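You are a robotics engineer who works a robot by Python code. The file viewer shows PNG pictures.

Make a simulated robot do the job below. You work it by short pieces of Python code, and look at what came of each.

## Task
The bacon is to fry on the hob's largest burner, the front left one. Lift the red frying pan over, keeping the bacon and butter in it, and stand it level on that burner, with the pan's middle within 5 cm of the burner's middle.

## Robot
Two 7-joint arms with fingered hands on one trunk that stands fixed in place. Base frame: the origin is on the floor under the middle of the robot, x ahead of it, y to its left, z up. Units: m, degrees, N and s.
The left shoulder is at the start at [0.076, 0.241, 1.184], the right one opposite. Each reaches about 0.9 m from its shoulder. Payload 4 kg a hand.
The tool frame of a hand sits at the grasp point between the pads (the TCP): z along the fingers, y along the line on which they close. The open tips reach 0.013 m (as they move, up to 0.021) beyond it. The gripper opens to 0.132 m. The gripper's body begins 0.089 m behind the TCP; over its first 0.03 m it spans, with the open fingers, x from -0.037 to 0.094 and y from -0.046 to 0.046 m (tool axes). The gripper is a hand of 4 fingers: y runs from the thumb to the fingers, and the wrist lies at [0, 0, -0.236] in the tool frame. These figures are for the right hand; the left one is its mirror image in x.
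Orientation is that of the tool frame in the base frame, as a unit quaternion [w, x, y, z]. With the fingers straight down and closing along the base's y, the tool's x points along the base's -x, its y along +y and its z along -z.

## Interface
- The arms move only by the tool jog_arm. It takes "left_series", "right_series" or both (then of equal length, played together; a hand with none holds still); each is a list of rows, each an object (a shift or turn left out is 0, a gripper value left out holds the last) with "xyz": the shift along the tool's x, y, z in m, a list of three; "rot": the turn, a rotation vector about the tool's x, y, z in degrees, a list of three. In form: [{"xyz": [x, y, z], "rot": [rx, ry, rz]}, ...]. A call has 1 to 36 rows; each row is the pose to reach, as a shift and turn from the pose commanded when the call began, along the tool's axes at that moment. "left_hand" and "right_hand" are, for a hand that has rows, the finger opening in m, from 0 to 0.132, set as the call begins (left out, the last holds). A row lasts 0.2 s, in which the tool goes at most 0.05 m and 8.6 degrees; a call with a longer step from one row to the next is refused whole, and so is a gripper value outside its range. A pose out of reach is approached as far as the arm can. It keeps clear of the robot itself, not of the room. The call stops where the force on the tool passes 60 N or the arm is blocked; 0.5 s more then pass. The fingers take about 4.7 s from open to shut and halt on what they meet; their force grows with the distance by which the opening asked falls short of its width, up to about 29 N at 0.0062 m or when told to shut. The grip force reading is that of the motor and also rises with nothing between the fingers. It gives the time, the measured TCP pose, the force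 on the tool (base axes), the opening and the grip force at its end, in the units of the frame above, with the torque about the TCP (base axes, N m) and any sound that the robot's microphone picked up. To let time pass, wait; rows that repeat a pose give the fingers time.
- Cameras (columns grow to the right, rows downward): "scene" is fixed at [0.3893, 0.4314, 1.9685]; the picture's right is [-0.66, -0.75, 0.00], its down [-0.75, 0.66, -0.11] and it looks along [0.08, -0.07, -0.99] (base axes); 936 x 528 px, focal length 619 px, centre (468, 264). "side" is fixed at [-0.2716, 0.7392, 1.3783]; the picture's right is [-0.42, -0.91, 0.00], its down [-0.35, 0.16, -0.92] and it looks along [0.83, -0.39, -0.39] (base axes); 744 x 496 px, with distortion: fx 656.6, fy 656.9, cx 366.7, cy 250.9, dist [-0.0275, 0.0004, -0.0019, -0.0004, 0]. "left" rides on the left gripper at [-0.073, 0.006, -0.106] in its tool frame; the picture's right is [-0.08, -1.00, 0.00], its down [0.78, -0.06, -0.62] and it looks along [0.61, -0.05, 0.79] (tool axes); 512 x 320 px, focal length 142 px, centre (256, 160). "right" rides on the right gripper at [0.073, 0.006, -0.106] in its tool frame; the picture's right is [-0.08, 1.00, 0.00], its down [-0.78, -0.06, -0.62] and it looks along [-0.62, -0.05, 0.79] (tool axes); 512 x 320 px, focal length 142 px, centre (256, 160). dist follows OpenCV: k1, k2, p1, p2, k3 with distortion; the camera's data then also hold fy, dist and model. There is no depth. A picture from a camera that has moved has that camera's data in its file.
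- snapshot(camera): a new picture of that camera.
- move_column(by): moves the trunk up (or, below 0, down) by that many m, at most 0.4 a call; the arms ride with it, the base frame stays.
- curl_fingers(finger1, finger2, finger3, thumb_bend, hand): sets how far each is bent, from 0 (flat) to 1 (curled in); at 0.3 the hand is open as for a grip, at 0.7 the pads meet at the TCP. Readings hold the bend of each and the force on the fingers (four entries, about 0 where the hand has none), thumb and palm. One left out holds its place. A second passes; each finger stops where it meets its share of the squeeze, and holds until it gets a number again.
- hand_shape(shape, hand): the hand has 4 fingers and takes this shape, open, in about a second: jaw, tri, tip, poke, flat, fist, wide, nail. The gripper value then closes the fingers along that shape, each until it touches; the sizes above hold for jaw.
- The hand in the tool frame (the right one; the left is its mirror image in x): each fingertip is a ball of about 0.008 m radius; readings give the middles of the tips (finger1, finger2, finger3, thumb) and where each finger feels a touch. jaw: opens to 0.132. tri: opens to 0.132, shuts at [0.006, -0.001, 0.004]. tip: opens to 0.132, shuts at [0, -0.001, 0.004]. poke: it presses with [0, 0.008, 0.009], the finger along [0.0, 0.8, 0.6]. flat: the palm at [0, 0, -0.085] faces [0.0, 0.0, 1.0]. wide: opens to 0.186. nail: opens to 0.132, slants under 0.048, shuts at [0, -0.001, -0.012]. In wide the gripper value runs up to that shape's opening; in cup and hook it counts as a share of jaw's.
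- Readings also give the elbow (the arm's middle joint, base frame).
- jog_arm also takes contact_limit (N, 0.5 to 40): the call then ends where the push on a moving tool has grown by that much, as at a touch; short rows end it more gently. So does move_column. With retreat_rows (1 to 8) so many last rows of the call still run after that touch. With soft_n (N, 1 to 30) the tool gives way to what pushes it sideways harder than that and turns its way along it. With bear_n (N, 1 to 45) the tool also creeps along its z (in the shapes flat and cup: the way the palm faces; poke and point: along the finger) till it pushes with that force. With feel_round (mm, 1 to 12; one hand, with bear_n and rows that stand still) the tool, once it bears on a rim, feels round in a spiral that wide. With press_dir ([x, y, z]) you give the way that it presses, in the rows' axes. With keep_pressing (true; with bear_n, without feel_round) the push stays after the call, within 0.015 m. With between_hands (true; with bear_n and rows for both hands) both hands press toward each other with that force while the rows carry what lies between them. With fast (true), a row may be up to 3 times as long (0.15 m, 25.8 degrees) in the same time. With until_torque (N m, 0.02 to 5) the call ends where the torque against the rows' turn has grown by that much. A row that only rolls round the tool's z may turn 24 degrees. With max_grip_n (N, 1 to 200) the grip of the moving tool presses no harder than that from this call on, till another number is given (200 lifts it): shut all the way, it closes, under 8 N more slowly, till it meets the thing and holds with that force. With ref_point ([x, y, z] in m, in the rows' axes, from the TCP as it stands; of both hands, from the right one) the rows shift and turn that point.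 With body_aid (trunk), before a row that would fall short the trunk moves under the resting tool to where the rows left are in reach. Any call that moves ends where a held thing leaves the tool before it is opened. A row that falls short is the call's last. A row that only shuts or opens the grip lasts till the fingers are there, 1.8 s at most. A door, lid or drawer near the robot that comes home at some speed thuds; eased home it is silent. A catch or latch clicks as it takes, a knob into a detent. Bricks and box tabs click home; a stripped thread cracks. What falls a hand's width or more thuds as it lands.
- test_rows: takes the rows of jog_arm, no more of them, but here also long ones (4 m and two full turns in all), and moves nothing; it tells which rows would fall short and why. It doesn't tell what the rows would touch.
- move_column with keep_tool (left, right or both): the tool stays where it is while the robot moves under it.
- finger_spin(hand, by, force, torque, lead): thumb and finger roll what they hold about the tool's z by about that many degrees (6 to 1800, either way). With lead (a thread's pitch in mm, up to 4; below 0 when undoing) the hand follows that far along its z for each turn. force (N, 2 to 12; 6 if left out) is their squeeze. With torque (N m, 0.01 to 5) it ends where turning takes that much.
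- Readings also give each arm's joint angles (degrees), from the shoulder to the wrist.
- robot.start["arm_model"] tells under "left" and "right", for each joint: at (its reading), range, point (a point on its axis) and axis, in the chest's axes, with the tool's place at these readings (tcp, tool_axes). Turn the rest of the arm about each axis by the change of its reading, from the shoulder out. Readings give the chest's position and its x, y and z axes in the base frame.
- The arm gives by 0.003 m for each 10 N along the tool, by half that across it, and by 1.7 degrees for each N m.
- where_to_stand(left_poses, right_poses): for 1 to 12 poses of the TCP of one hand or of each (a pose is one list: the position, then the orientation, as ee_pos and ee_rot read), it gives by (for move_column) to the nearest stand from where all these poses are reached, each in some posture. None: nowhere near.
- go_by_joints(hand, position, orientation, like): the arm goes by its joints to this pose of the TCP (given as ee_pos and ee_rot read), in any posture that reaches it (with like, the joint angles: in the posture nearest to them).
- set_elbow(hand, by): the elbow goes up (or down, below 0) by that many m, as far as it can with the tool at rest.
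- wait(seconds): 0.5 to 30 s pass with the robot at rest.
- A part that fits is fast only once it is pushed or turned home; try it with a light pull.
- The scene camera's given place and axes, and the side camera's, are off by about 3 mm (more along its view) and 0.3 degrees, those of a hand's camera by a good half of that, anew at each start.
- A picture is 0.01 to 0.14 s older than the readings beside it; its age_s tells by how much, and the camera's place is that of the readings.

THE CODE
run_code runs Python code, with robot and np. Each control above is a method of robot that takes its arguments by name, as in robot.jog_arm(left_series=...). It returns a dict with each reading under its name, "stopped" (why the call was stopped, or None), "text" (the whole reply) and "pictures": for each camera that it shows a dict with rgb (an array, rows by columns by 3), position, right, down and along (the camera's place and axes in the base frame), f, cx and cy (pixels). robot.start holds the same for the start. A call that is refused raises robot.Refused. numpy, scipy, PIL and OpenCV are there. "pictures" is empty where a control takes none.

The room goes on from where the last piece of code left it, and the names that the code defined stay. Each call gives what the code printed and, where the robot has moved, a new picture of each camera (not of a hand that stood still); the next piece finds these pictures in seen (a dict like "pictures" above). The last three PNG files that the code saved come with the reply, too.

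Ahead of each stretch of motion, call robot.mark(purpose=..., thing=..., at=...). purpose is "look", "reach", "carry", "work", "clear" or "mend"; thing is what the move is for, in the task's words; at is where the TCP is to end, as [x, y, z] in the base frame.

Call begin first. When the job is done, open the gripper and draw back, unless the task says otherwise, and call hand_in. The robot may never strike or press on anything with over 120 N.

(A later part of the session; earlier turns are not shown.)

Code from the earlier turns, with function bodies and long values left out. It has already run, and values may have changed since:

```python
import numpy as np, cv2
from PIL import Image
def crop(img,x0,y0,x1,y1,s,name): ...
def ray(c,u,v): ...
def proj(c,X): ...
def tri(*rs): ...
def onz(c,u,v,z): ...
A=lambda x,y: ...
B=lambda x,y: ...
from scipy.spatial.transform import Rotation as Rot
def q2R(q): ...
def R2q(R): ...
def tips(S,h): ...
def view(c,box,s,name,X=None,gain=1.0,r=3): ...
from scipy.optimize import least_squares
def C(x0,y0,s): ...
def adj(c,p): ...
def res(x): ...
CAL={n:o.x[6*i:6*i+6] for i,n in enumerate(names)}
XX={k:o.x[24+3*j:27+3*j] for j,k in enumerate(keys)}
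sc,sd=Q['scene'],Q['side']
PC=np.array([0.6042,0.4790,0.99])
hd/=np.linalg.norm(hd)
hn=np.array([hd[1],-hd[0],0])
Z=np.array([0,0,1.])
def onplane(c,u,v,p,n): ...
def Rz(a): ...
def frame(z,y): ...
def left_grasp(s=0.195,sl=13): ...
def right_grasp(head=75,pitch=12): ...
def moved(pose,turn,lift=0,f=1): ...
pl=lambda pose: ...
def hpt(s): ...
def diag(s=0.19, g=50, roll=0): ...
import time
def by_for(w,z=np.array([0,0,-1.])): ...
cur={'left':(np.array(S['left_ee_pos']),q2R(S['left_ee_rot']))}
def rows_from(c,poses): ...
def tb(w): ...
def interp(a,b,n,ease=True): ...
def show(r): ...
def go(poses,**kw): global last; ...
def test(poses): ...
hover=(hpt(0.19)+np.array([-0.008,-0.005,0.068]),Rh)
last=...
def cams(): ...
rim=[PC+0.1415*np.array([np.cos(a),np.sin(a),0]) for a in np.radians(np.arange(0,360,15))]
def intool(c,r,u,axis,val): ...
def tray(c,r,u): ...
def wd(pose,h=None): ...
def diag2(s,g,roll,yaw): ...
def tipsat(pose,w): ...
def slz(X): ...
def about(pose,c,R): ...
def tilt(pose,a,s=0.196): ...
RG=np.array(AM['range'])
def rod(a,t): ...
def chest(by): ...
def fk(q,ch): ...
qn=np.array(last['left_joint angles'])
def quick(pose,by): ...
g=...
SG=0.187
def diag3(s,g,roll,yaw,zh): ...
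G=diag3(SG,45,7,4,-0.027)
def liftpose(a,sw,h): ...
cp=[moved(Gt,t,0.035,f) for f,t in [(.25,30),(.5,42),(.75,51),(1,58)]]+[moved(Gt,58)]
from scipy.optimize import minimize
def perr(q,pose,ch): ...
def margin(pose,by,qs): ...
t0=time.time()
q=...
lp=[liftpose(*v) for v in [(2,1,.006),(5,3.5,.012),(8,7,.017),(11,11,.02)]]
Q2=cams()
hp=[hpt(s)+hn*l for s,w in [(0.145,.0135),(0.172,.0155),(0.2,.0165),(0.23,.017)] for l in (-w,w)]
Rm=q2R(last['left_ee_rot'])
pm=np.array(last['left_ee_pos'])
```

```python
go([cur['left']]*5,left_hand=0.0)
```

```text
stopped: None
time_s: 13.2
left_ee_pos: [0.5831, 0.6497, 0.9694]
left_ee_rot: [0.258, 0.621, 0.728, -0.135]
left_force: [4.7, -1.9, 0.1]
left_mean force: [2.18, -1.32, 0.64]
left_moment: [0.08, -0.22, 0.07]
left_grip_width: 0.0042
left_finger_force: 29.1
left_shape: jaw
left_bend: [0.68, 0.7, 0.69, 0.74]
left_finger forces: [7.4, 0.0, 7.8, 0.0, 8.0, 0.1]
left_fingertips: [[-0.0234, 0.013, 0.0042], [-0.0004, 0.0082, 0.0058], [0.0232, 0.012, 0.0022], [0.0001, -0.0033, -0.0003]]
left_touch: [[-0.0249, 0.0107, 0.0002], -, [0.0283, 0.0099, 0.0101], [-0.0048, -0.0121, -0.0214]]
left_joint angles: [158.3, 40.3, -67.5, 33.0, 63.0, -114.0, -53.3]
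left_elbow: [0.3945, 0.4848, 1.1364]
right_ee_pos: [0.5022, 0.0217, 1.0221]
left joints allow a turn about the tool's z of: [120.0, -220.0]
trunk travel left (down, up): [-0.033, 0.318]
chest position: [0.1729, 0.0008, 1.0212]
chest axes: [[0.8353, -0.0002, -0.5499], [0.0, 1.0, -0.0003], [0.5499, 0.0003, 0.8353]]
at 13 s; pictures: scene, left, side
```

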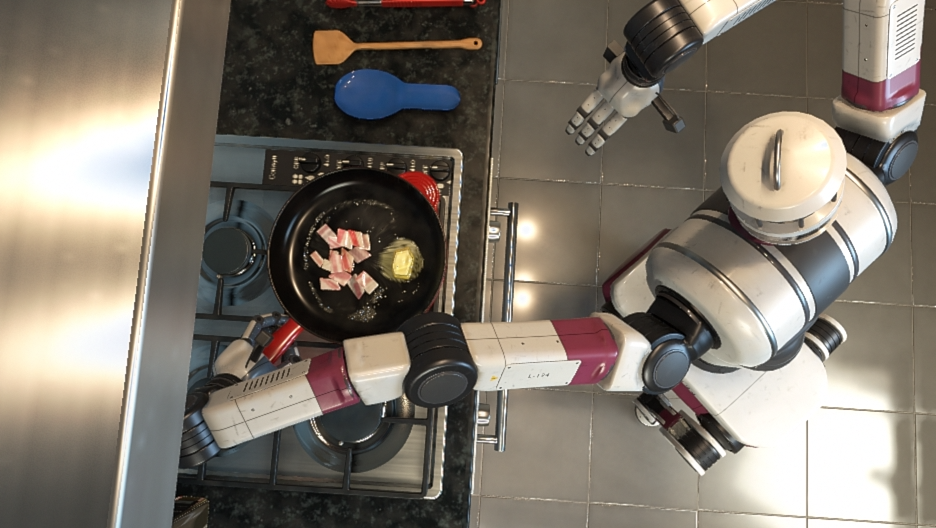

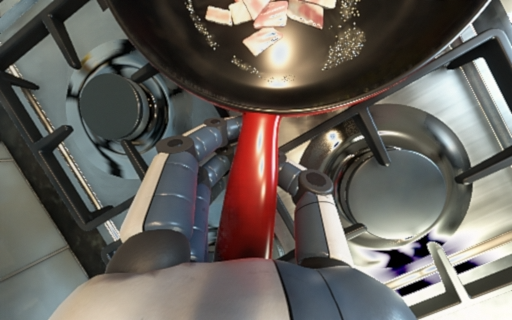

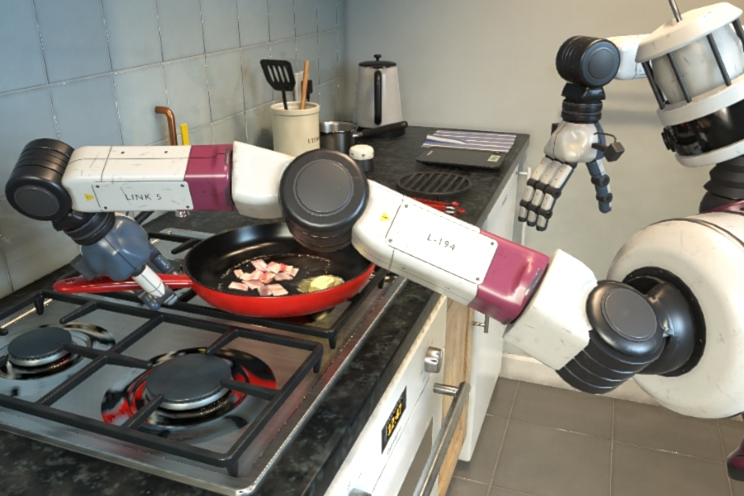

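```python
from scipy.interpolate import PchipInterpolator as Pch
r3=last;Q3=cams()
kf=Pch([0,.25,.5,.75,1],[[0,0,0],[1.5,.8,.007],[4,3,.014],[6.5,6,.019],[8,9,.022]])
ts=np.arange(1,11)/10;ts=.5*ts+.5*ts*ts*(3-2*ts)
lp=[liftpose(*kf(t)) for t in ts]
if test(lp):
    robot.mark(purpose='carry',thing='red frying pan',at=[float(v) for v in moved(G,58)[0]])
    go(lp);print(lp[-1][0],R2q(lp[-1][1]))
```

```text
every row is in reach
left fingertips at the last pose, as now bent (base frame): [[0.561, 0.623, 1.01], [0.552, 0.637, 0.993], [0.55, 0.657, 0.98], [0.54, 0.636, 0.996]]
stopped: None
time_s: 15.7
left_ee_pos: [0.5429, 0.6405, 0.9949]
left_ee_rot: [0.303, 0.552, 0.764, -0.138]
left_force: [1.1, -0.4, -17.2]
left_moment: [1.52, 0.23, 0.12]
left_grip_width: 0.0
left_finger_force: 29.0
left_shape: jaw
left_bend: [0.67, 0.69, 0.74, 0.71]
left_finger forces: [9.7, 0.0, 1.0, 0.1, 28.8, 16.2]
left_fingertips: [[-0.0234, 0.0123, 0.0054], [0.0, 0.0096, 0.0054], [0.0227, 0.0005, 0.0002], [-0.0004, -0.0019, 0.0005]]
left_touch: [[-0.0242, 0.0077, 0.0034], -, [0.0257, 0.0231, -0.0804], [-0.0059, -0.0136, -0.0233]]
left_joint angles: [169.0, 35.4, -70.7, 51.9, 58.9, -110.6, -54.6]
left_elbow: [0.3778, 0.4633, 1.1946]
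right_ee_pos: [0.5039, 0.0218, 1.0235]
left joints allow a turn about the tool's z of: [120.0, -220.0]
trunk travel left (down, up): [-0.033, 0.318]
chest position: [0.1723, 0.0011, 1.0233]
chest axes: [[0.8394, -0.0006, -0.5436], [0.0, 1.0, -0.001], [0.5436, 0.0009, 0.8394]]
[0.5447 0.639  0.9965] [np.float64(0.31731438860153416), np.float64(0.547360412973418), np.float64(0.7587049908497415), np.float64(-0.1551608647684644)]
at 16 s; pictures: scene, left, side
```

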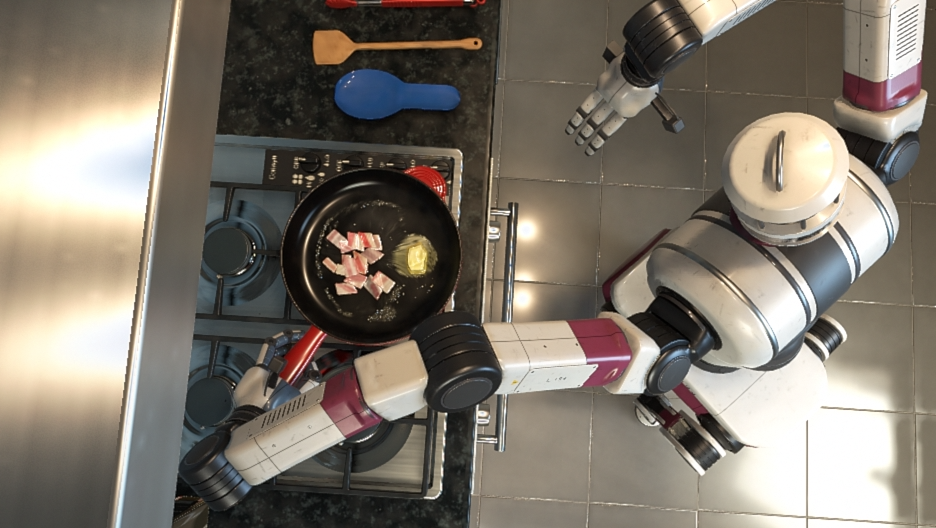

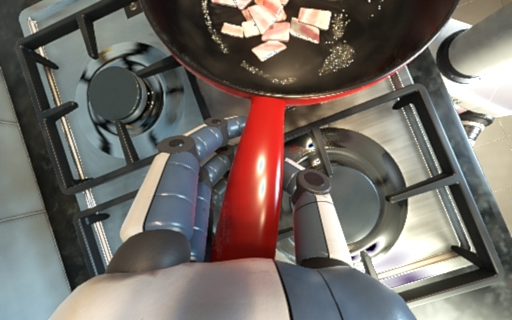

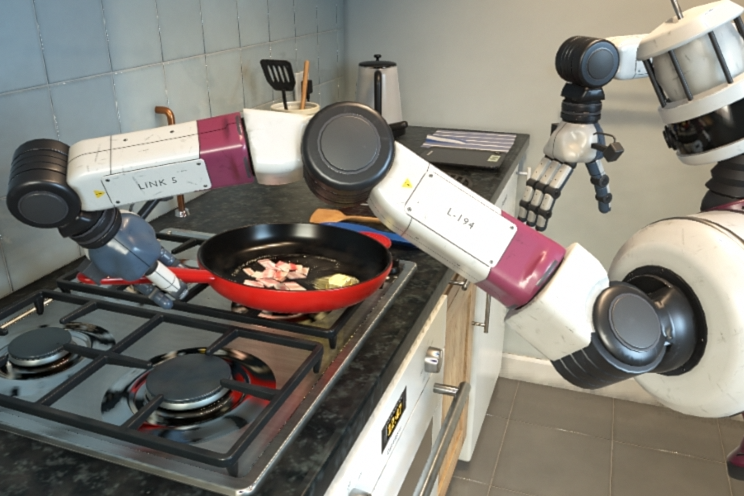

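```python
r4=last;Q4=cams()
view(Q4['scene'],(170,130,490,510),3,'a.png',list(XX.values()),1.2)
view(Q4['side'],(0,190,440,496),3,'b.png',list(XX.values()),1.2)
i1=view(Q4['left'],(110,0,490,270),3,None,None,1.2);i2=view(Q4['right'],(380,60,512,260),4,None,None,1.2)
im=Image.new('RGB',(1140+528,810));im.paste(i1,(0,0));im.paste(i2,(1140,0));im.save('c.png')
```

```text
at 16 s; pictures: a.png, b.png, c.png
```

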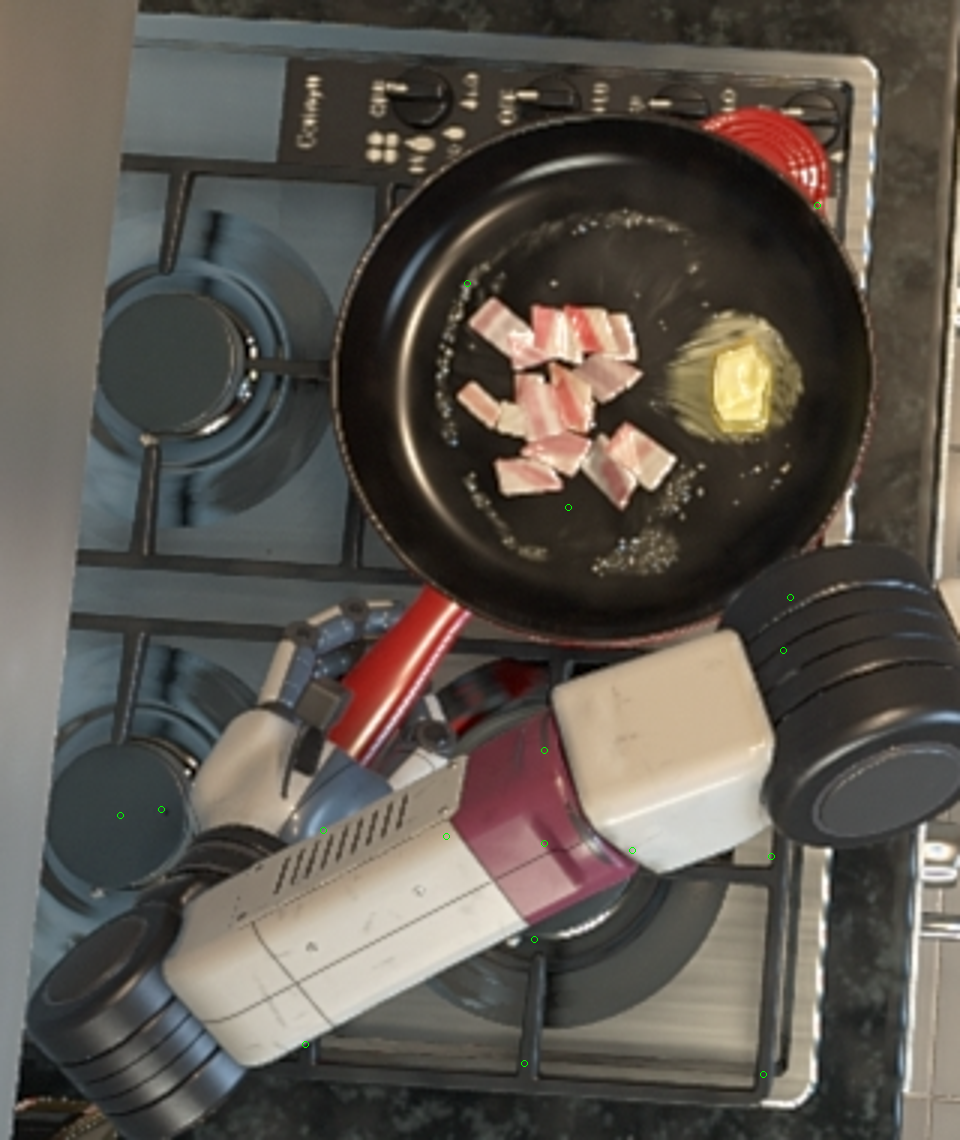

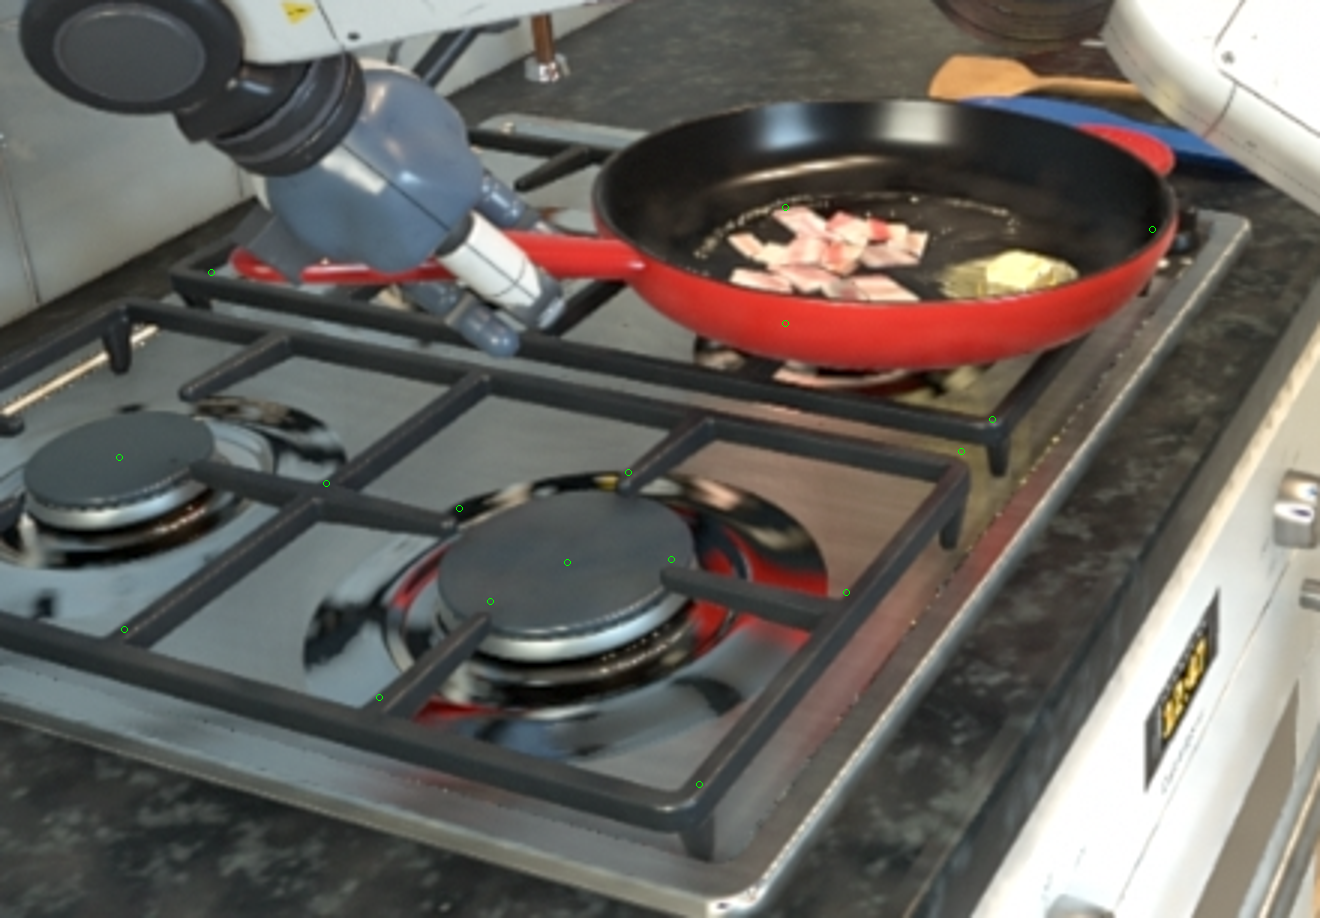

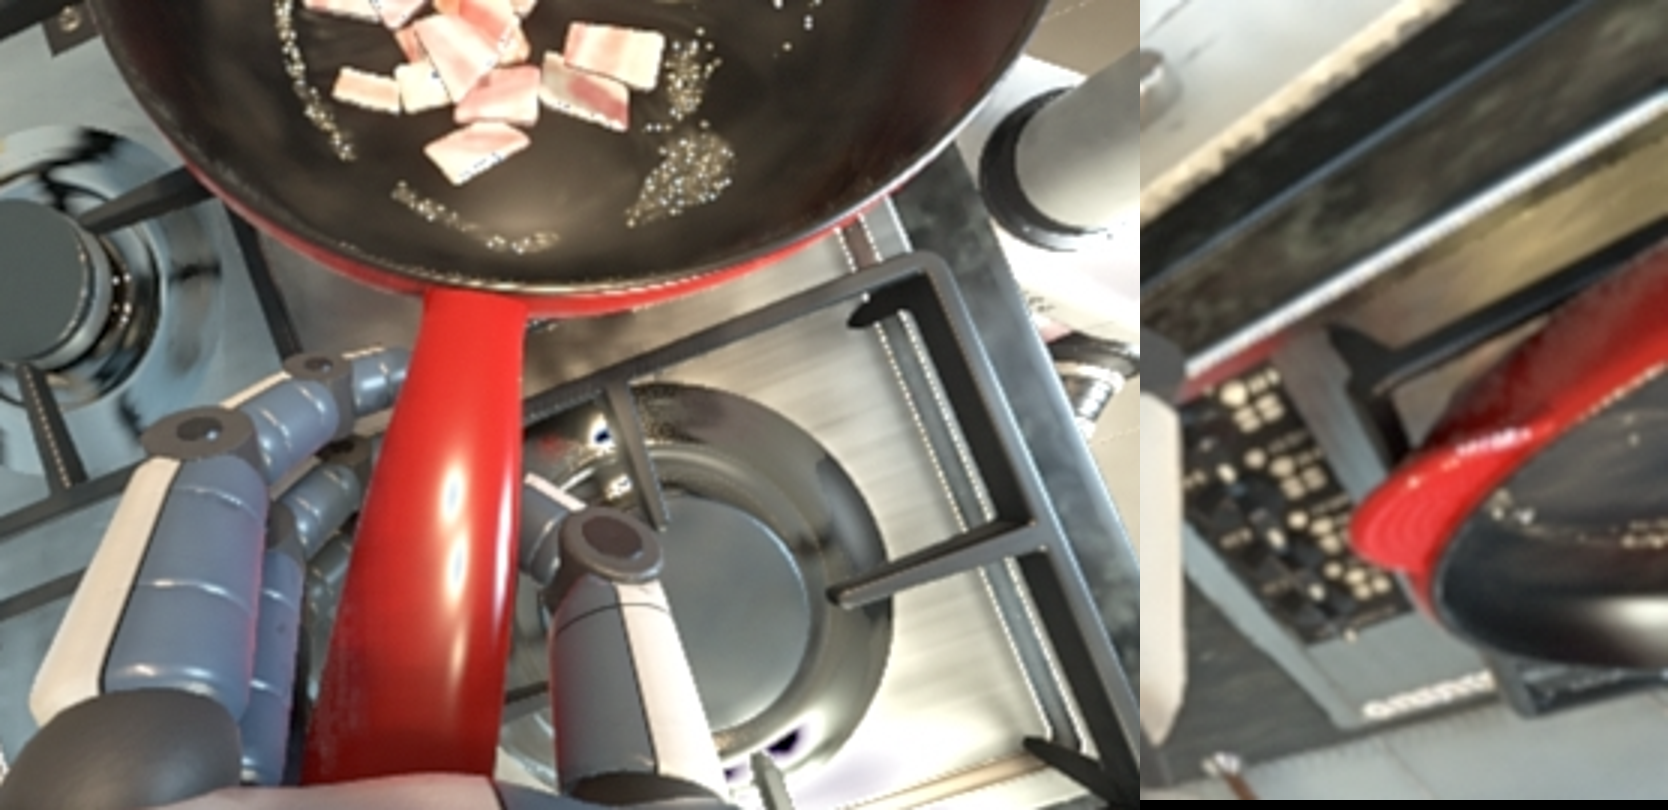

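```python
def fitrim(obsl,x0=None,Rr_=0.1416):
    rs=[ray(c,*u) for c,us in obsl for u in us]
    def f(x):
        n=np.array([x[3],x[4],1]);n/=np.linalg.norm(n);out=[]
        for o,d in rs:
            p=o+d*((x[:3]-o)@n)/(d@n);e=p-x[:3];rr=np.linalg.norm(e);t=np.cross(n,e/rr);m=np.cross(d,t);m/=np.linalg.norm(m)
            out.append((rr-Rr_)*abs(m@e/rr))
        return np.array(out)*1000
    o=least_squares(f,np.r_[PC if x0 is None else x0,0,0]);n=np.array([o.x[3],o.x[4],1]);n/=np.linalg.norm(n)
    return o.x[:3],n,np.std(o.fun)
L3=C(110,0,3);R4=C(380,60,4)
ob=[(Q4['scene'],[A(*p) for p in [(333,380),(352,285),(410,197),(500,135),(610,114),(710,133),(800,195),(855,280),(873,380),(850,480),(680,630),(590,638),(500,620),(420,577),(355,485)]]),
(Q4['side'],[B(*p) for p in [(593,195),(640,140),(740,110),(860,99),(980,105),(1090,133),(1160,175),(1177,210),(1140,255),(1050,289),(950,303),(850,302),(750,290),(660,262)]]),
(Q4['left'],[L3(*p) for p in [(92,10),(135,100),(200,180),(300,245),(420,283),(560,297),(700,280),(830,228),(950,138),(1040,15)]])]
c4_,n4,e=fitrim(ob);print(c4_,n4,e)
h4=Rz(9)@hd;l4=Rz(9)@hn
print('pitch',np.degrees(np.arcsin(n4@h4)),'roll',np.degrees(np.arcsin(n4@l4)))
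for s in (-.11,-.08,0,.11): print(s,(c4_-0.046*n4+s*(h4-n4*(h4@n4)))[2])
for k,(a,b) in {'ftip_left':((540,956),(484,617)),'T_left':((531,1083),(368,715)),'cornerFL':((766,1095),(690,803)),'T_front':((778,876),(840,605))}.items():
    X=tri(ray(sc,*A(*a)),ray(sd,*B(*b)))[0];print(k,X,X-XX[k])
```

```text
[0.5877 0.4615 0.9969] [ 0.0159 -0.0694  0.9975] 1.1977381789939776
pitch -4.068551004883991 roll -0.31415906068205945
-0.11 0.9432459448345851
-0.08 0.9453690471733804
0 0.951030653410168
0.11 0.9588153619857509
ftip_left [0.3816 0.6944 0.9436] [-0.0086  0.0037 -0.0006]
T_left [0.3348 0.7401 0.9465] [-0.0096  0.0043  0.0007]
cornerFL [0.247  0.6503 0.9446] [-0.0088  0.0054  0.0012]
T_front [0.329  0.5714 0.9464] [-0.0096  0.0046  0.0018]
at 16 s; pictures: none, as the robot has not moved
```

```python
def meas(r=None):
    r=r or last;return np.array(r['left_ee_pos']),q2R(r['left_ee_rot'])
def chm(r=None):
    r=r or last;return np.array(r['chest position']),np.array(r['chest axes']).T
qn=np.array(last['left_joint angles'])
print(perr(qn,meas(),chm()),perr(qn,cur['left'],chm()))
ring=cur['left'][0]+cur['left'][1]@np.array([0,0,-.028])
def more(a,sw,h,base=None):
    p=about(base or cur['left'],ring,Rot.from_rotvec(-l4*np.radians(a)).as_matrix());p=about(p,c4_-0.08*h4,Rz(sw));return p[0]+h*Z,p[1]
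cands=[cur['left'],more(6,0,0),more(12,0,0),more(12,3,0),more(12,6,0.015),more(14,10,0.02)]+[moved(tilt(G,20,SG),t,0.04,f) for f,t in [(.25,33),(.5,45),(.75,54),(1,60)]]+[moved(tilt(G,20,SG),60)]
for by in (-.12,-.1,-.08,-.06,-.04,-.02):
    q=qn.copy();out=[]
    for p in cands:
        m,q=margin(p,by,q);out.append('%.3f/%3d'%(quick(p,by)[0],m))
    print(by,' '.join(out),q.round())
```

```text
[ 0.9431 -0.437   0.6194 -0.0138 -0.0508 -0.255 ] [-0.8683  1.06   -0.9716  7.9484  0.7782  0.6413]
-0.12 0.628/  9 0.635/  7 0.643/  6 0.625/  5 0.610/  4 0.589/  3 0.558/  4 0.529/  2 0.522/  0 0.537/ -1 0.531/  0 [ 169.   51. -107.   84.   84. -114.  -62.]
-0.1 0.629/ 12 0.638/ 11 0.645/  9 0.628/  9 0.612/  8 0.590/  7 0.558/  7 0.527/  6 0.518/  4 0.532/  1 0.527/  4 [ 166.   51. -103.   85.   84. -111.  -63.]
-0.08 0.634/ 16 0.643/ 15 0.651/ 12 0.633/  1 0.616/ 12 0.593/ 11 0.559/ 11 0.526/  9 0.515/  8 0.527/  5 0.524/  8 [ 162.   51.  -99.   86.   84. -107.  -63.]
-0.06 0.640/ 20 0.649/ 17 0.657/ 10 0.639/ 16 0.621/ -4 0.598/ 15 0.562/ 15 0.526/ 13 0.514/ 11 0.524/  9 0.523/ 12 [ 158.   51.  -95.   87.   84. -103.  -64.]
-0.04 0.647/ 23 0.656/ 15 0.665/-99 0.647/ 19 0.628/ 11 0.604/ 19 0.566/ 19 0.528/ 17 0.513/ 15 0.522/ 13 0.522/ 16 [154.  52. -90.  87.  84. -99. -64.]
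-0.02 0.656/ 21 0.665/-99 0.674/-99 0.656/ 17 0.636/ 25 0.612/ 25 0.572/ 24 0.531/ 24 0.515/ 19 0.521/ 15 0.523/ 12 [134. 134.  85.  86. -69. -81.  23.]
at 16 s; pictures: none, as the robot has not moved
```

```python
robot.mark(purpose='carry',thing='red frying pan',at=[float(v) for v in moved(G,60)[0]])
last=robot.move_column(by=0.095,keep_tool='left');show(last)
```

```text
stopped: None
time_s: 17.9
left_ee_pos: [0.5441, 0.641, 0.9936]
left_ee_rot: [0.304, 0.552, 0.764, -0.141]
left_force: [-0.7, 1.6, -16.0]
left_moment: [1.41, 0.19, -0.04]
left_grip_width: 0.0
left_finger_force: 28.9
left_shape: jaw
left_bend: [0.67, 0.69, 0.74, 0.71]
left_finger forces: [8.6, 0.0, 1.2, 0.1, 29.8, 15.7]
left_fingertips: [[-0.0228, 0.0119, 0.0056], [-0.0012, 0.0086, 0.0064], [0.0227, 0.0005, 0.0002], [0.0005, -0.0019, 0.0022]]
left_touch: [[-0.0237, 0.0069, 0.0028], -, [0.0263, 0.0227, -0.0805], [-0.0055, -0.0153, -0.0227]]
left_joint angles: [137.2, 41.1, -54.3, 42.1, 60.6, -101.7, -49.5]
left_elbow: [0.3339, 0.4882, 1.2215]
right_ee_pos: [0.5033, 0.0214, 1.1155]
trunk travel left (down, up): [-0.128, 0.223]
chest position: [0.1006, 0.0012, 1.1164]
chest axes: [[0.9635, -0.0003, -0.2677], [0.0, 1.0, -0.0011], [0.2677, 0.001, 0.9635]]
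at 18 s; pictures: scene, right, side
```

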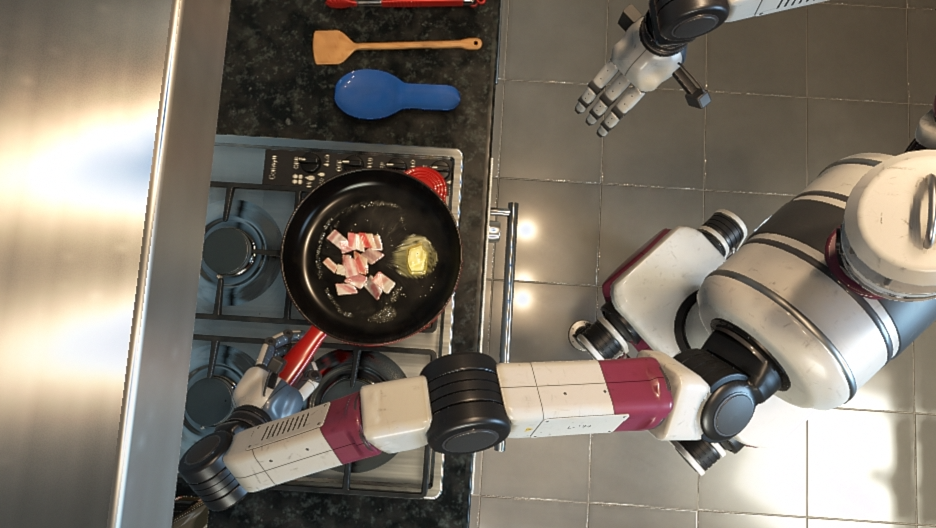

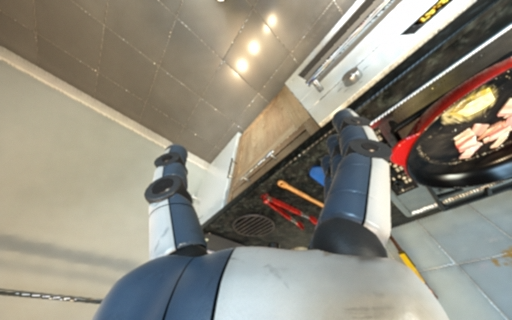

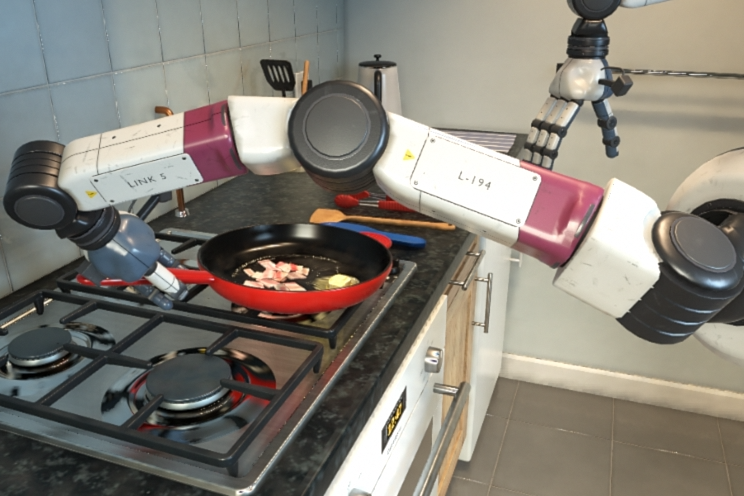

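```python
def chest(by):
    b=[-.198,-.165,-.07,0,.05];x=np.interp(by,b,[.2,.1734,.1006,.0557,.03]);a=np.interp(by,b,[40,33.24,15.5,5.8,0])
    return np.array([x,0,1.1858+by]),Rot.from_euler('y',a,degrees=True).as_matrix()
ts=np.arange(1,10)/9;ts=.4*ts+.6*ts*ts*(3-2*ts)
lp=[more(8*t,4*t,0.006*t) for t in ts]
print(quick(lp[-1],-.07))
if test(lp):
    go(lp+[lp[-1]]);print(lp[-1][0],R2q(lp[-1][1]))
```

```text
(np.float64(0.6311410173115695), np.float64(90.65979788431905))
every row is in reach
left fingertips at the last pose, as now bent (base frame): [[0.543, 0.617, 1.02], [0.536, 0.629, 1.001], [0.521, 0.645, 0.988], [0.524, 0.628, 1.003]]
stopped: None
time_s: 20.9
left_ee_pos: [0.5259, 0.6372, 1.0034]
left_ee_rot: [0.37, 0.505, 0.76, -0.177]
left_force: [0.6, -0.8, -22.0]
left_moment: [3.1, 0.89, -0.01]
left_grip_width: 0.0
left_finger_force: 29.3
left_shape: jaw
left_bend: [0.66, 0.7, 0.75, 0.7]
left_finger forces: [10.3, 0.1, 0.1, 0.0, 60.7, 37.7]
left_fingertips: [[-0.0228, 0.0135, 0.0059], [-0.0002, 0.006, 0.0064], [0.0225, -0.0011, -0.0006], [0.0003, -0.0048, 0.0034]]
left_touch: [[-0.0196, 0.009, 0.0073], -, -, [-0.0051, -0.014, -0.0179]]
left_joint angles: [141.1, 44.5, -52.9, 45.7, 61.8, -104.6, -47.8]
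left_elbow: [0.313, 0.4976, 1.233]
right_ee_pos: [0.5036, 0.0214, 1.1156]
left joints allow a turn about the tool's z of: [130.0, -220.0]
trunk travel left (down, up): [-0.128, 0.223]
chest position: [0.1017, 0.0013, 1.1167]
chest axes: [[0.9634, -0.0004, -0.2681], [0.0001, 1.0, -0.0014], [0.2681, 0.0014, 0.9634]]
[0.5282 0.6312 1.0052] [np.float64(0.37528999993362167), np.float64(0.5019722587052348), np.float64(0.7579156463206783), np.float64(-0.18095618392996538)]
at 21 s; pictures: scene, left, side
```

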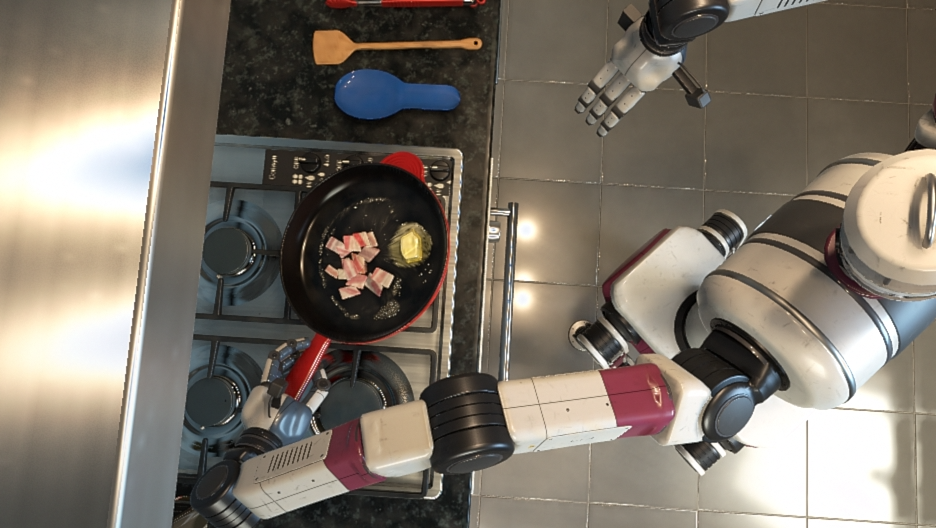

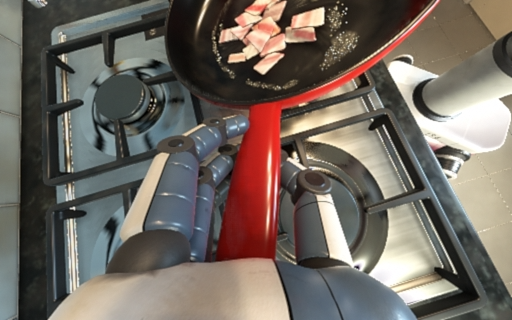

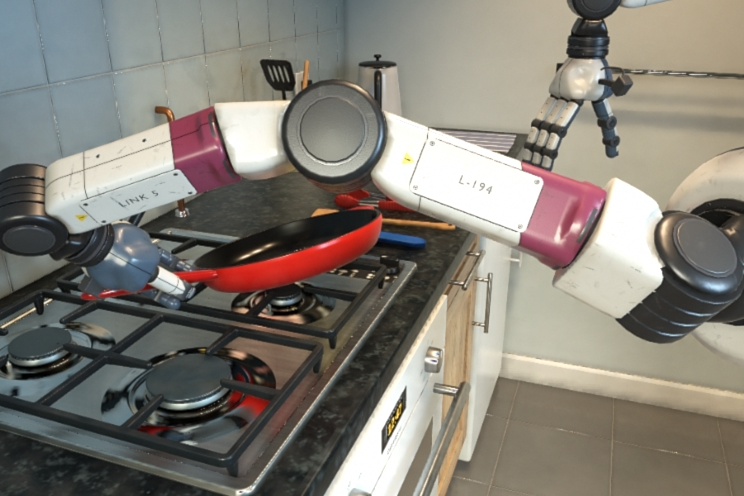

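```python
r5=last;Q5=cams()
view(Q5['scene'],(170,130,490,510),3,'a.png',None,1.2)
view(Q5['side'],(0,190,440,496),3,'b.png',None,1.2)
i1=view(Q5['left'],(110,0,490,270),3,None,None,1.4)
sn=robot.snapshot(camera='right');Q5['right']=adj(sn['pictures']['right'],CAL['right'])
i2=view(Q5['right'],(380,60,512,260),4,None,None,1.2)
im=Image.new('RGB',(1140+528,810));im.paste(i1,(0,0));im.paste(i2,(1140,0));im.save('c.png')
print(sn['text'])
```

```text
taken
at 21 s; pictures: a.png, b.png, c.png
```

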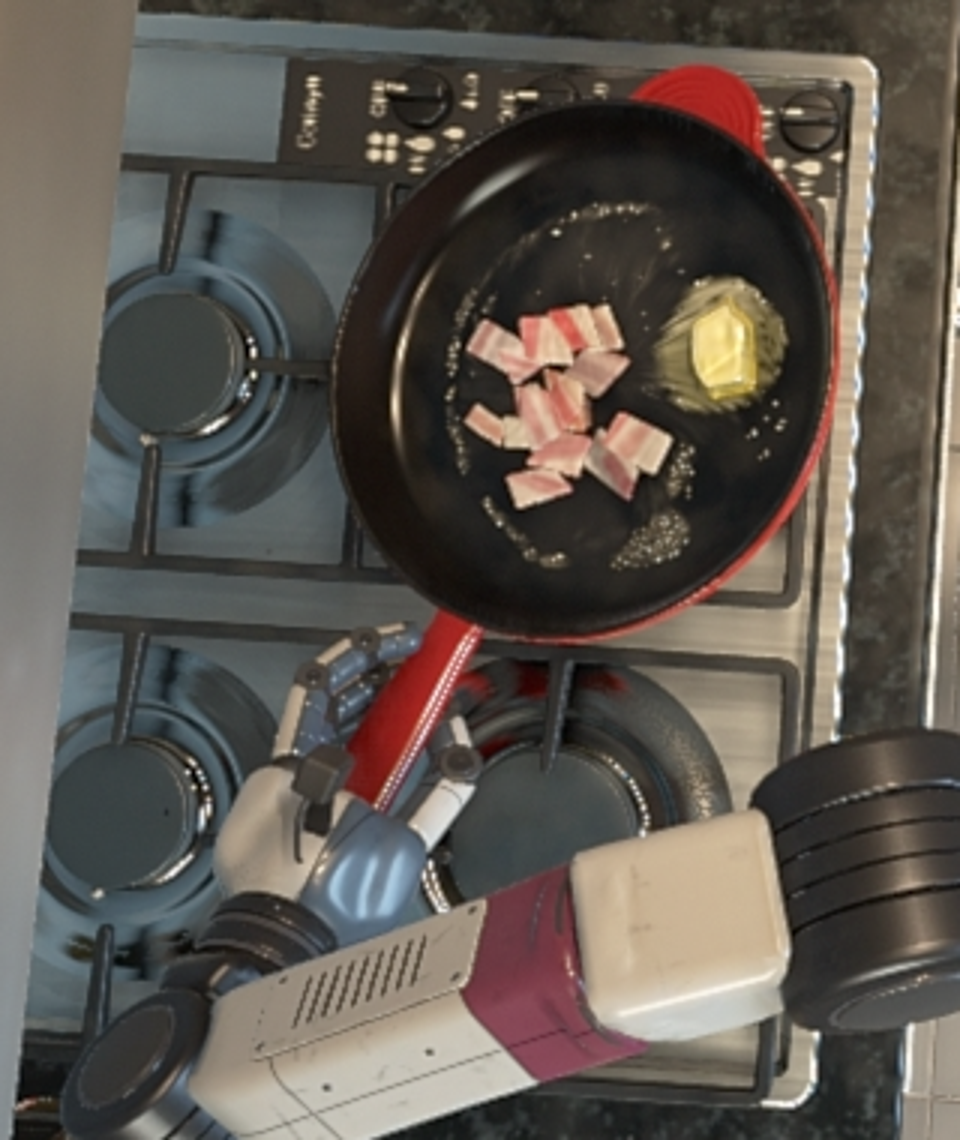

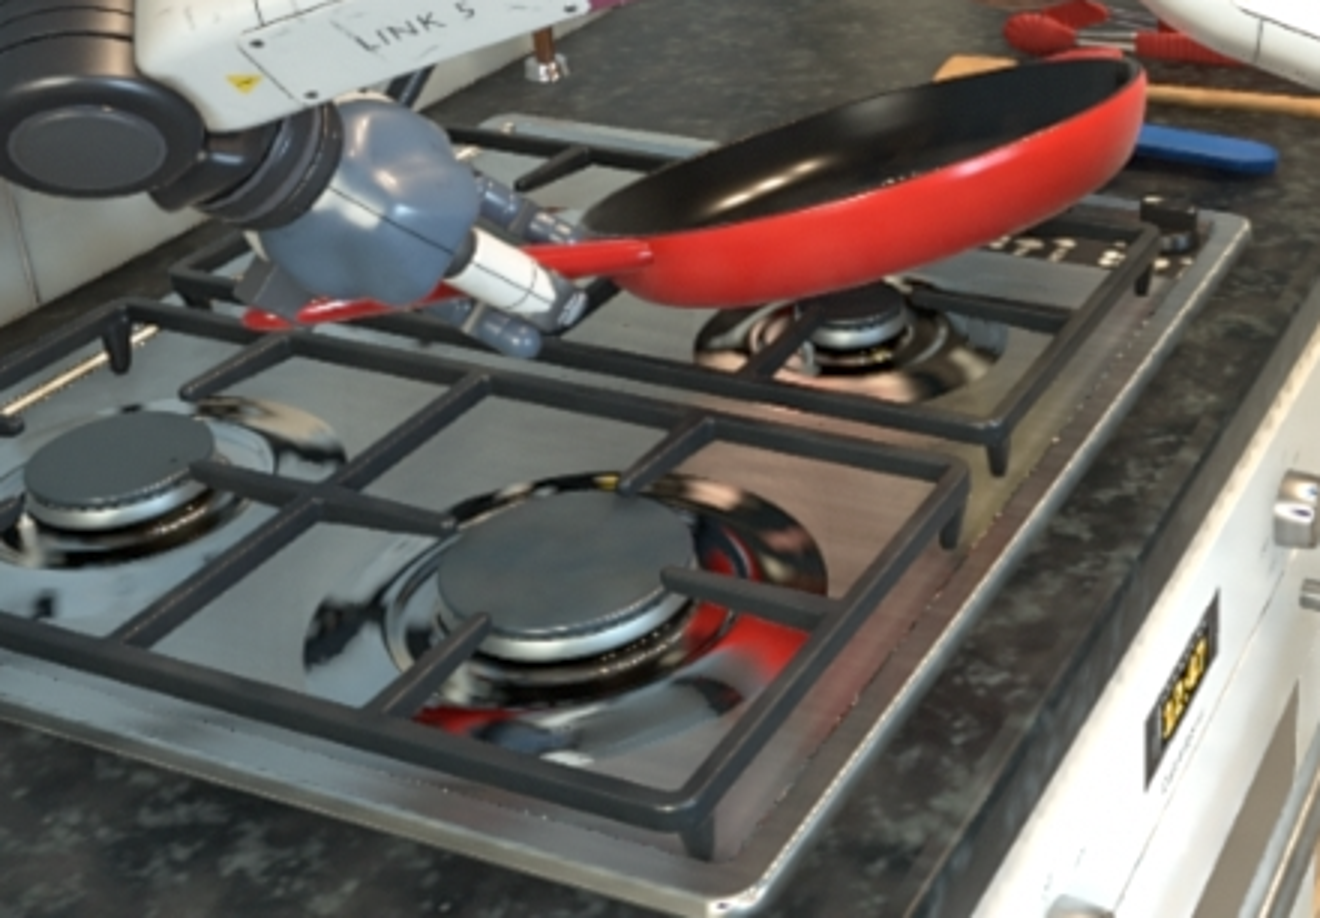

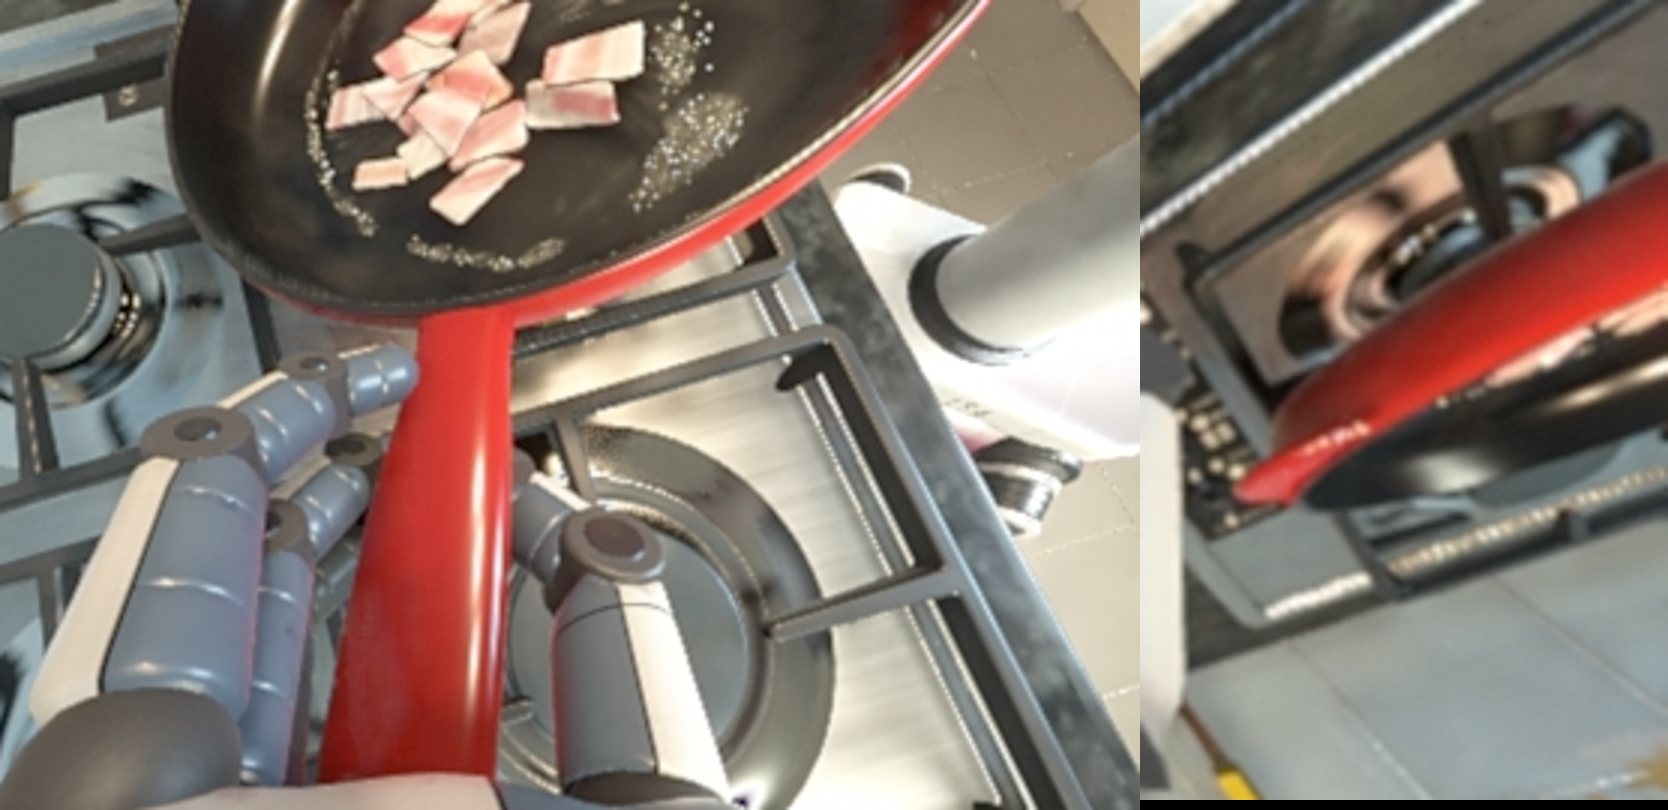

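```python
ob=[(Q5['scene'],[A(*p) for p in [(332,390),(350,300),(400,208),(500,128),(600,100),(700,115),(780,180),(822,260),(831,340),(805,465),(730,565),(640,622),(550,636),(450,612),(360,510)]]),
(Q5['side'],[B(*p) for p in [(582,218),(650,175),(760,132),(900,90),(1020,63),(1100,57),(1142,70),(1090,107),(1000,144),(900,180),(800,209),(700,230),(620,237)]]),
(Q5['left'],[L3(*p) for p in [(183,10),(166,100),(180,200),(240,275),(340,311),(450,311),(560,288),(700,226),(830,138),(960,15)]])]
c5_,n5,e=fitrim(ob,[.59,.46,1.02]);print(c5_,n5,e,np.degrees(np.arccos(n5[2])))
tabp=onplane(Q5['scene'],*A(716,68),c5_-0.003*n5,n5);h5=c5_-0.003*n5-tabp;print(np.linalg.norm(h5));h5/=np.linalg.norm(h5)
rootp=onplane(Q5['scene'],*A(460,620),c5_-0.003*n5,n5);h5b=rootp-(c5_-0.003*n5);h5b/=np.linalg.norm(h5b);print(h5,h5b)
h5=(h5+h5b);h5/=np.linalg.norm(h5);l5=np.cross(h5,n5)
print('heading',np.degrees(np.arctan2(h5[1],h5[0])),'handle-up pitch',np.degrees(np.arcsin(h5[2])),'roll',np.degrees(np.arcsin(l5[2])))
Rp5=np.stack([l5,h5,n5],1)
body=np.array([[r*np.cos(a),r*np.sin(a),z] for r,z in [(.105,-.046),(.12,-.04),(.13,-.028),(.1416,0)] for a in np.radians(np.arange(0,360,10))])
W=c5_+body@Rp5.T;print(W[W[:,2].argmin()])
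pm,Rm=meas()
for s in (.15,.187,.22,.25,.3): print(s,Rm.T@(c5_+h5*s+n5*(hpt(s)[2]-.99)-pm))
print('gravity in tool',Rm.T@-Z,'pan n in tool',Rm.T@n5,'l',Rm.T@l5)
print('com offset',np.array([last['left_moment'][1],-last['left_moment'][0]])/22,(c5_-pm)[:2])
```

```text
[0.5987 0.4697 1.0201] [0.266  0.1523 0.9519] 1.2141332682387984 17.84635254245565
0.1706228915493927
[-0.398   0.9167 -0.0354] [-0.4282  0.9033 -0.0248]
heading 114.41521422870183 handle-up pitch -1.7267860495199039 roll -17.756986396947156
[0.669  0.5191 0.9443]
0.15 [-0.028  -0.0041  0.0189]
0.187 [-0.0087  0.0003 -0.0138]
0.22 [ 0.009   0.0038 -0.0424]
0.25 [ 0.0258  0.0067 -0.0678]
0.3 [ 0.0545  0.011  -0.1095]
gravity in tool [ 0.7405 -0.1046  0.6638] pan n in tool [-0.6657  0.4035 -0.6277] l [0.2821 0.9149 0.2889]
com offset [ 0.0405 -0.1409] [ 0.0728 -0.1675]
at 21 s; pictures: none, as the robot has not moved
```

```python
ring5=c5_+h5*0.2+n5*(hpt(0.2)[2]-.99);print(ring5)
rv=np.cross(n5,Z);rv=rv/np.linalg.norm(rv)*np.radians(20.5)
ts=np.arange(1,12)/11;ts=.3*ts+.7*ts*ts*(3-2*ts)
base=cur['left']
lp=[about(base,ring5,Rot.from_rotvec(rv*t).as_matrix()) for t in ts]
print(about((c5_,Rp5),ring5,Rot.from_rotvec(rv).as_matrix())[0],quick(lp[-1],-.07))
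if test(lp):
    robot.mark(purpose='mend',thing='red frying pan',at=[float(v) for v in lp[-1][0]])
    go(lp+[lp[-1]]*2);print(lp[-1][0],R2q(lp[-1][1]))
```

```text
[0.5182 0.6529 1.0216]
[0.6004 0.4706 1.0128] (np.float64(0.5894951071812897), np.float64(70.09471544600811))
every row is in reach
left fingertips at the last pose, as now bent (base frame): [[0.545, 0.618, 1.023], [0.539, 0.631, 1.003], [0.529, 0.65, 0.99], [0.528, 0.629, 1.001]]
stopped: None
time_s: 24.6
left_ee_pos: [0.5296, 0.6322, 1.0049]
left_ee_rot: [0.434, 0.557, 0.707, -0.035]
left_force: [0.3, 1.3, -24.7]
left_mean force: [0.04, -0.12, -24.31]
left_moment: [3.51, 1.2, 0.02]
left_grip_width: 0.0
left_finger_force: 29.2
left_shape: jaw
left_bend: [0.7, 0.71, 0.75, 0.72]
left_finger forces: [6.9, 0.0, 0.0, 0.0, 66.0, 40.2]
left_fingertips: [[-0.023, 0.0089, 0.0039], [-0.0001, 0.0033, 0.0061], [0.0225, -0.0011, -0.0006], [-0.0005, -0.0096, 0.0039]]
left_touch: [[-0.0198, 0.0038, 0.0048], -, -, [-0.0043, -0.0146, -0.0144]]
left_joint angles: [152.7, 40.1, -56.0, 66.4, 64.7, -90.1, -71.8]
left_elbow: [0.297, 0.4828, 1.2792]
right_ee_pos: [0.5036, 0.0217, 1.1157]
left joints allow a turn about the tool's z of: [110.0, -240.0]
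trunk travel left (down, up): [-0.128, 0.223]
chest position: [0.1016, 0.0015, 1.1167]
chest axes: [[0.9634, -0.0004, -0.2681], [0.0, 1.0, -0.0016], [0.2681, 0.0016, 0.9634]]
[0.5333 0.6341 1.0055] [np.float64(0.44197179207345555), np.float64(0.5550825943500848), np.float64(0.7038599547718313), np.float64(-0.03354716872633023)]
at 25 s; pictures: scene, left, side
```

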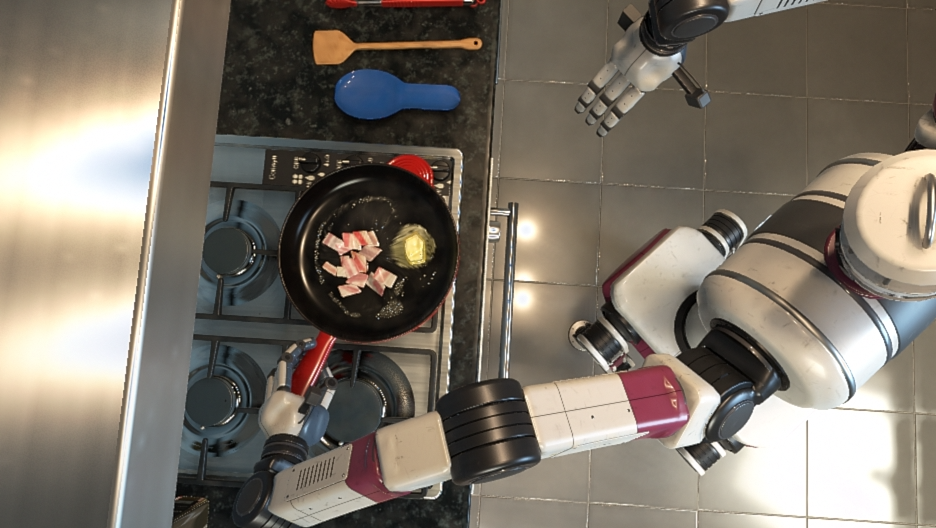

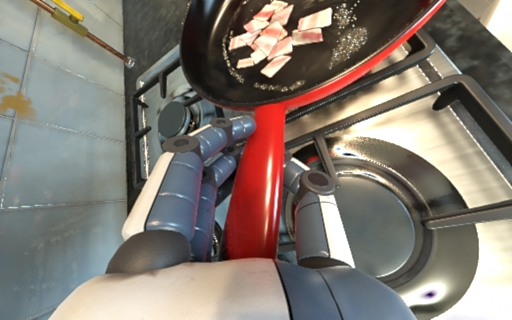

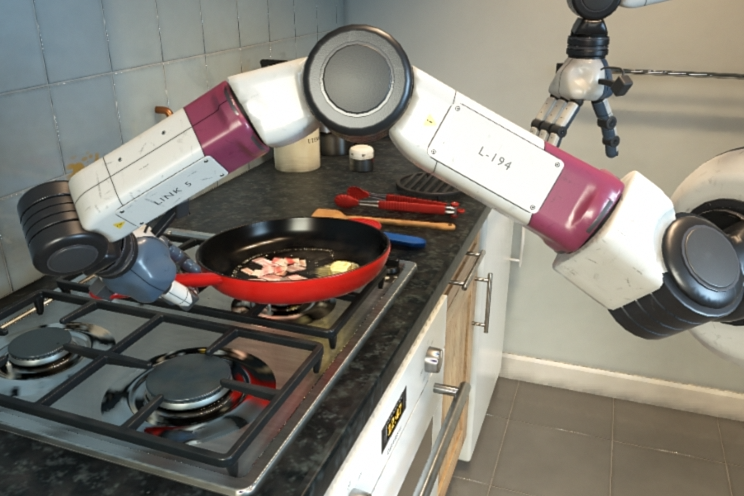

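```python
r6=last;Q6=cams()
a=last['pictures']['left']['rgb'].astype(float);time.sleep(1.0)
sn=robot.snapshot(camera='left');b=sn['pictures']['left']['rgb'].astype(float)
g=lambda x:cv2.cvtColor(x.astype(np.uint8),cv2.COLOR_RGB2GRAY)
p0=cv2.goodFeaturesToTrack(g(a)[0:90,220:340],20,0.05,4)+np.float32([220,0]);p1,st,_=cv2.calcOpticalFlowPyrLK(g(a),g(b),p0,None);print('flow',np.median((p1-p0)[:,0],0),sn.get('time_s'))
view(Q6['scene'],(170,130,490,510),3,'a.png',None,1.2)
view(Q6['side'],(0,190,440,496),3,'b.png',None,1.2)
view(Q6['left'],(110,0,490,270),3,'c.png',None,1.4)
```

```text
Traceback (most recent call last):
  File "code32", line 3, in <module>
    a=last['pictures']['left']['rgb'].astype(float);time.sleep(1.0)
      ~~~~~~~~~~~~~~~~^^^^^^^^
KeyError: 'left'
at 25 s; pictures: none, as the robot has not moved
```

```python
a=seen['left']['rgb'].astype(float)
sn=robot.snapshot(camera='left');b=sn['pictures']['left']['rgb'].astype(float)
g=lambda x:cv2.cvtColor(x.astype(np.uint8),cv2.COLOR_RGB2GRAY)
p0=cv2.goodFeaturesToTrack(g(a)[0:90,220:340],20,0.05,4)+np.float32([220,0]);p1,st,_=cv2.calcOpticalFlowPyrLK(g(a),g(b),p0,None);print('flow',np.median((p1-p0)[:,0],0),sn.get('time_s'))
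view(Q6['scene'],(170,130,490,510),3,'a.png',None,1.2)
view(Q6['side'],(0,190,440,496),3,'b.png',None,1.2)
view(Q6['left'],(110,0,490,270),3,'c.png',None,1.4)
```

```text
flow [0.077  0.0054] None
at 25 s; pictures: a.png, b.png, c.png
```

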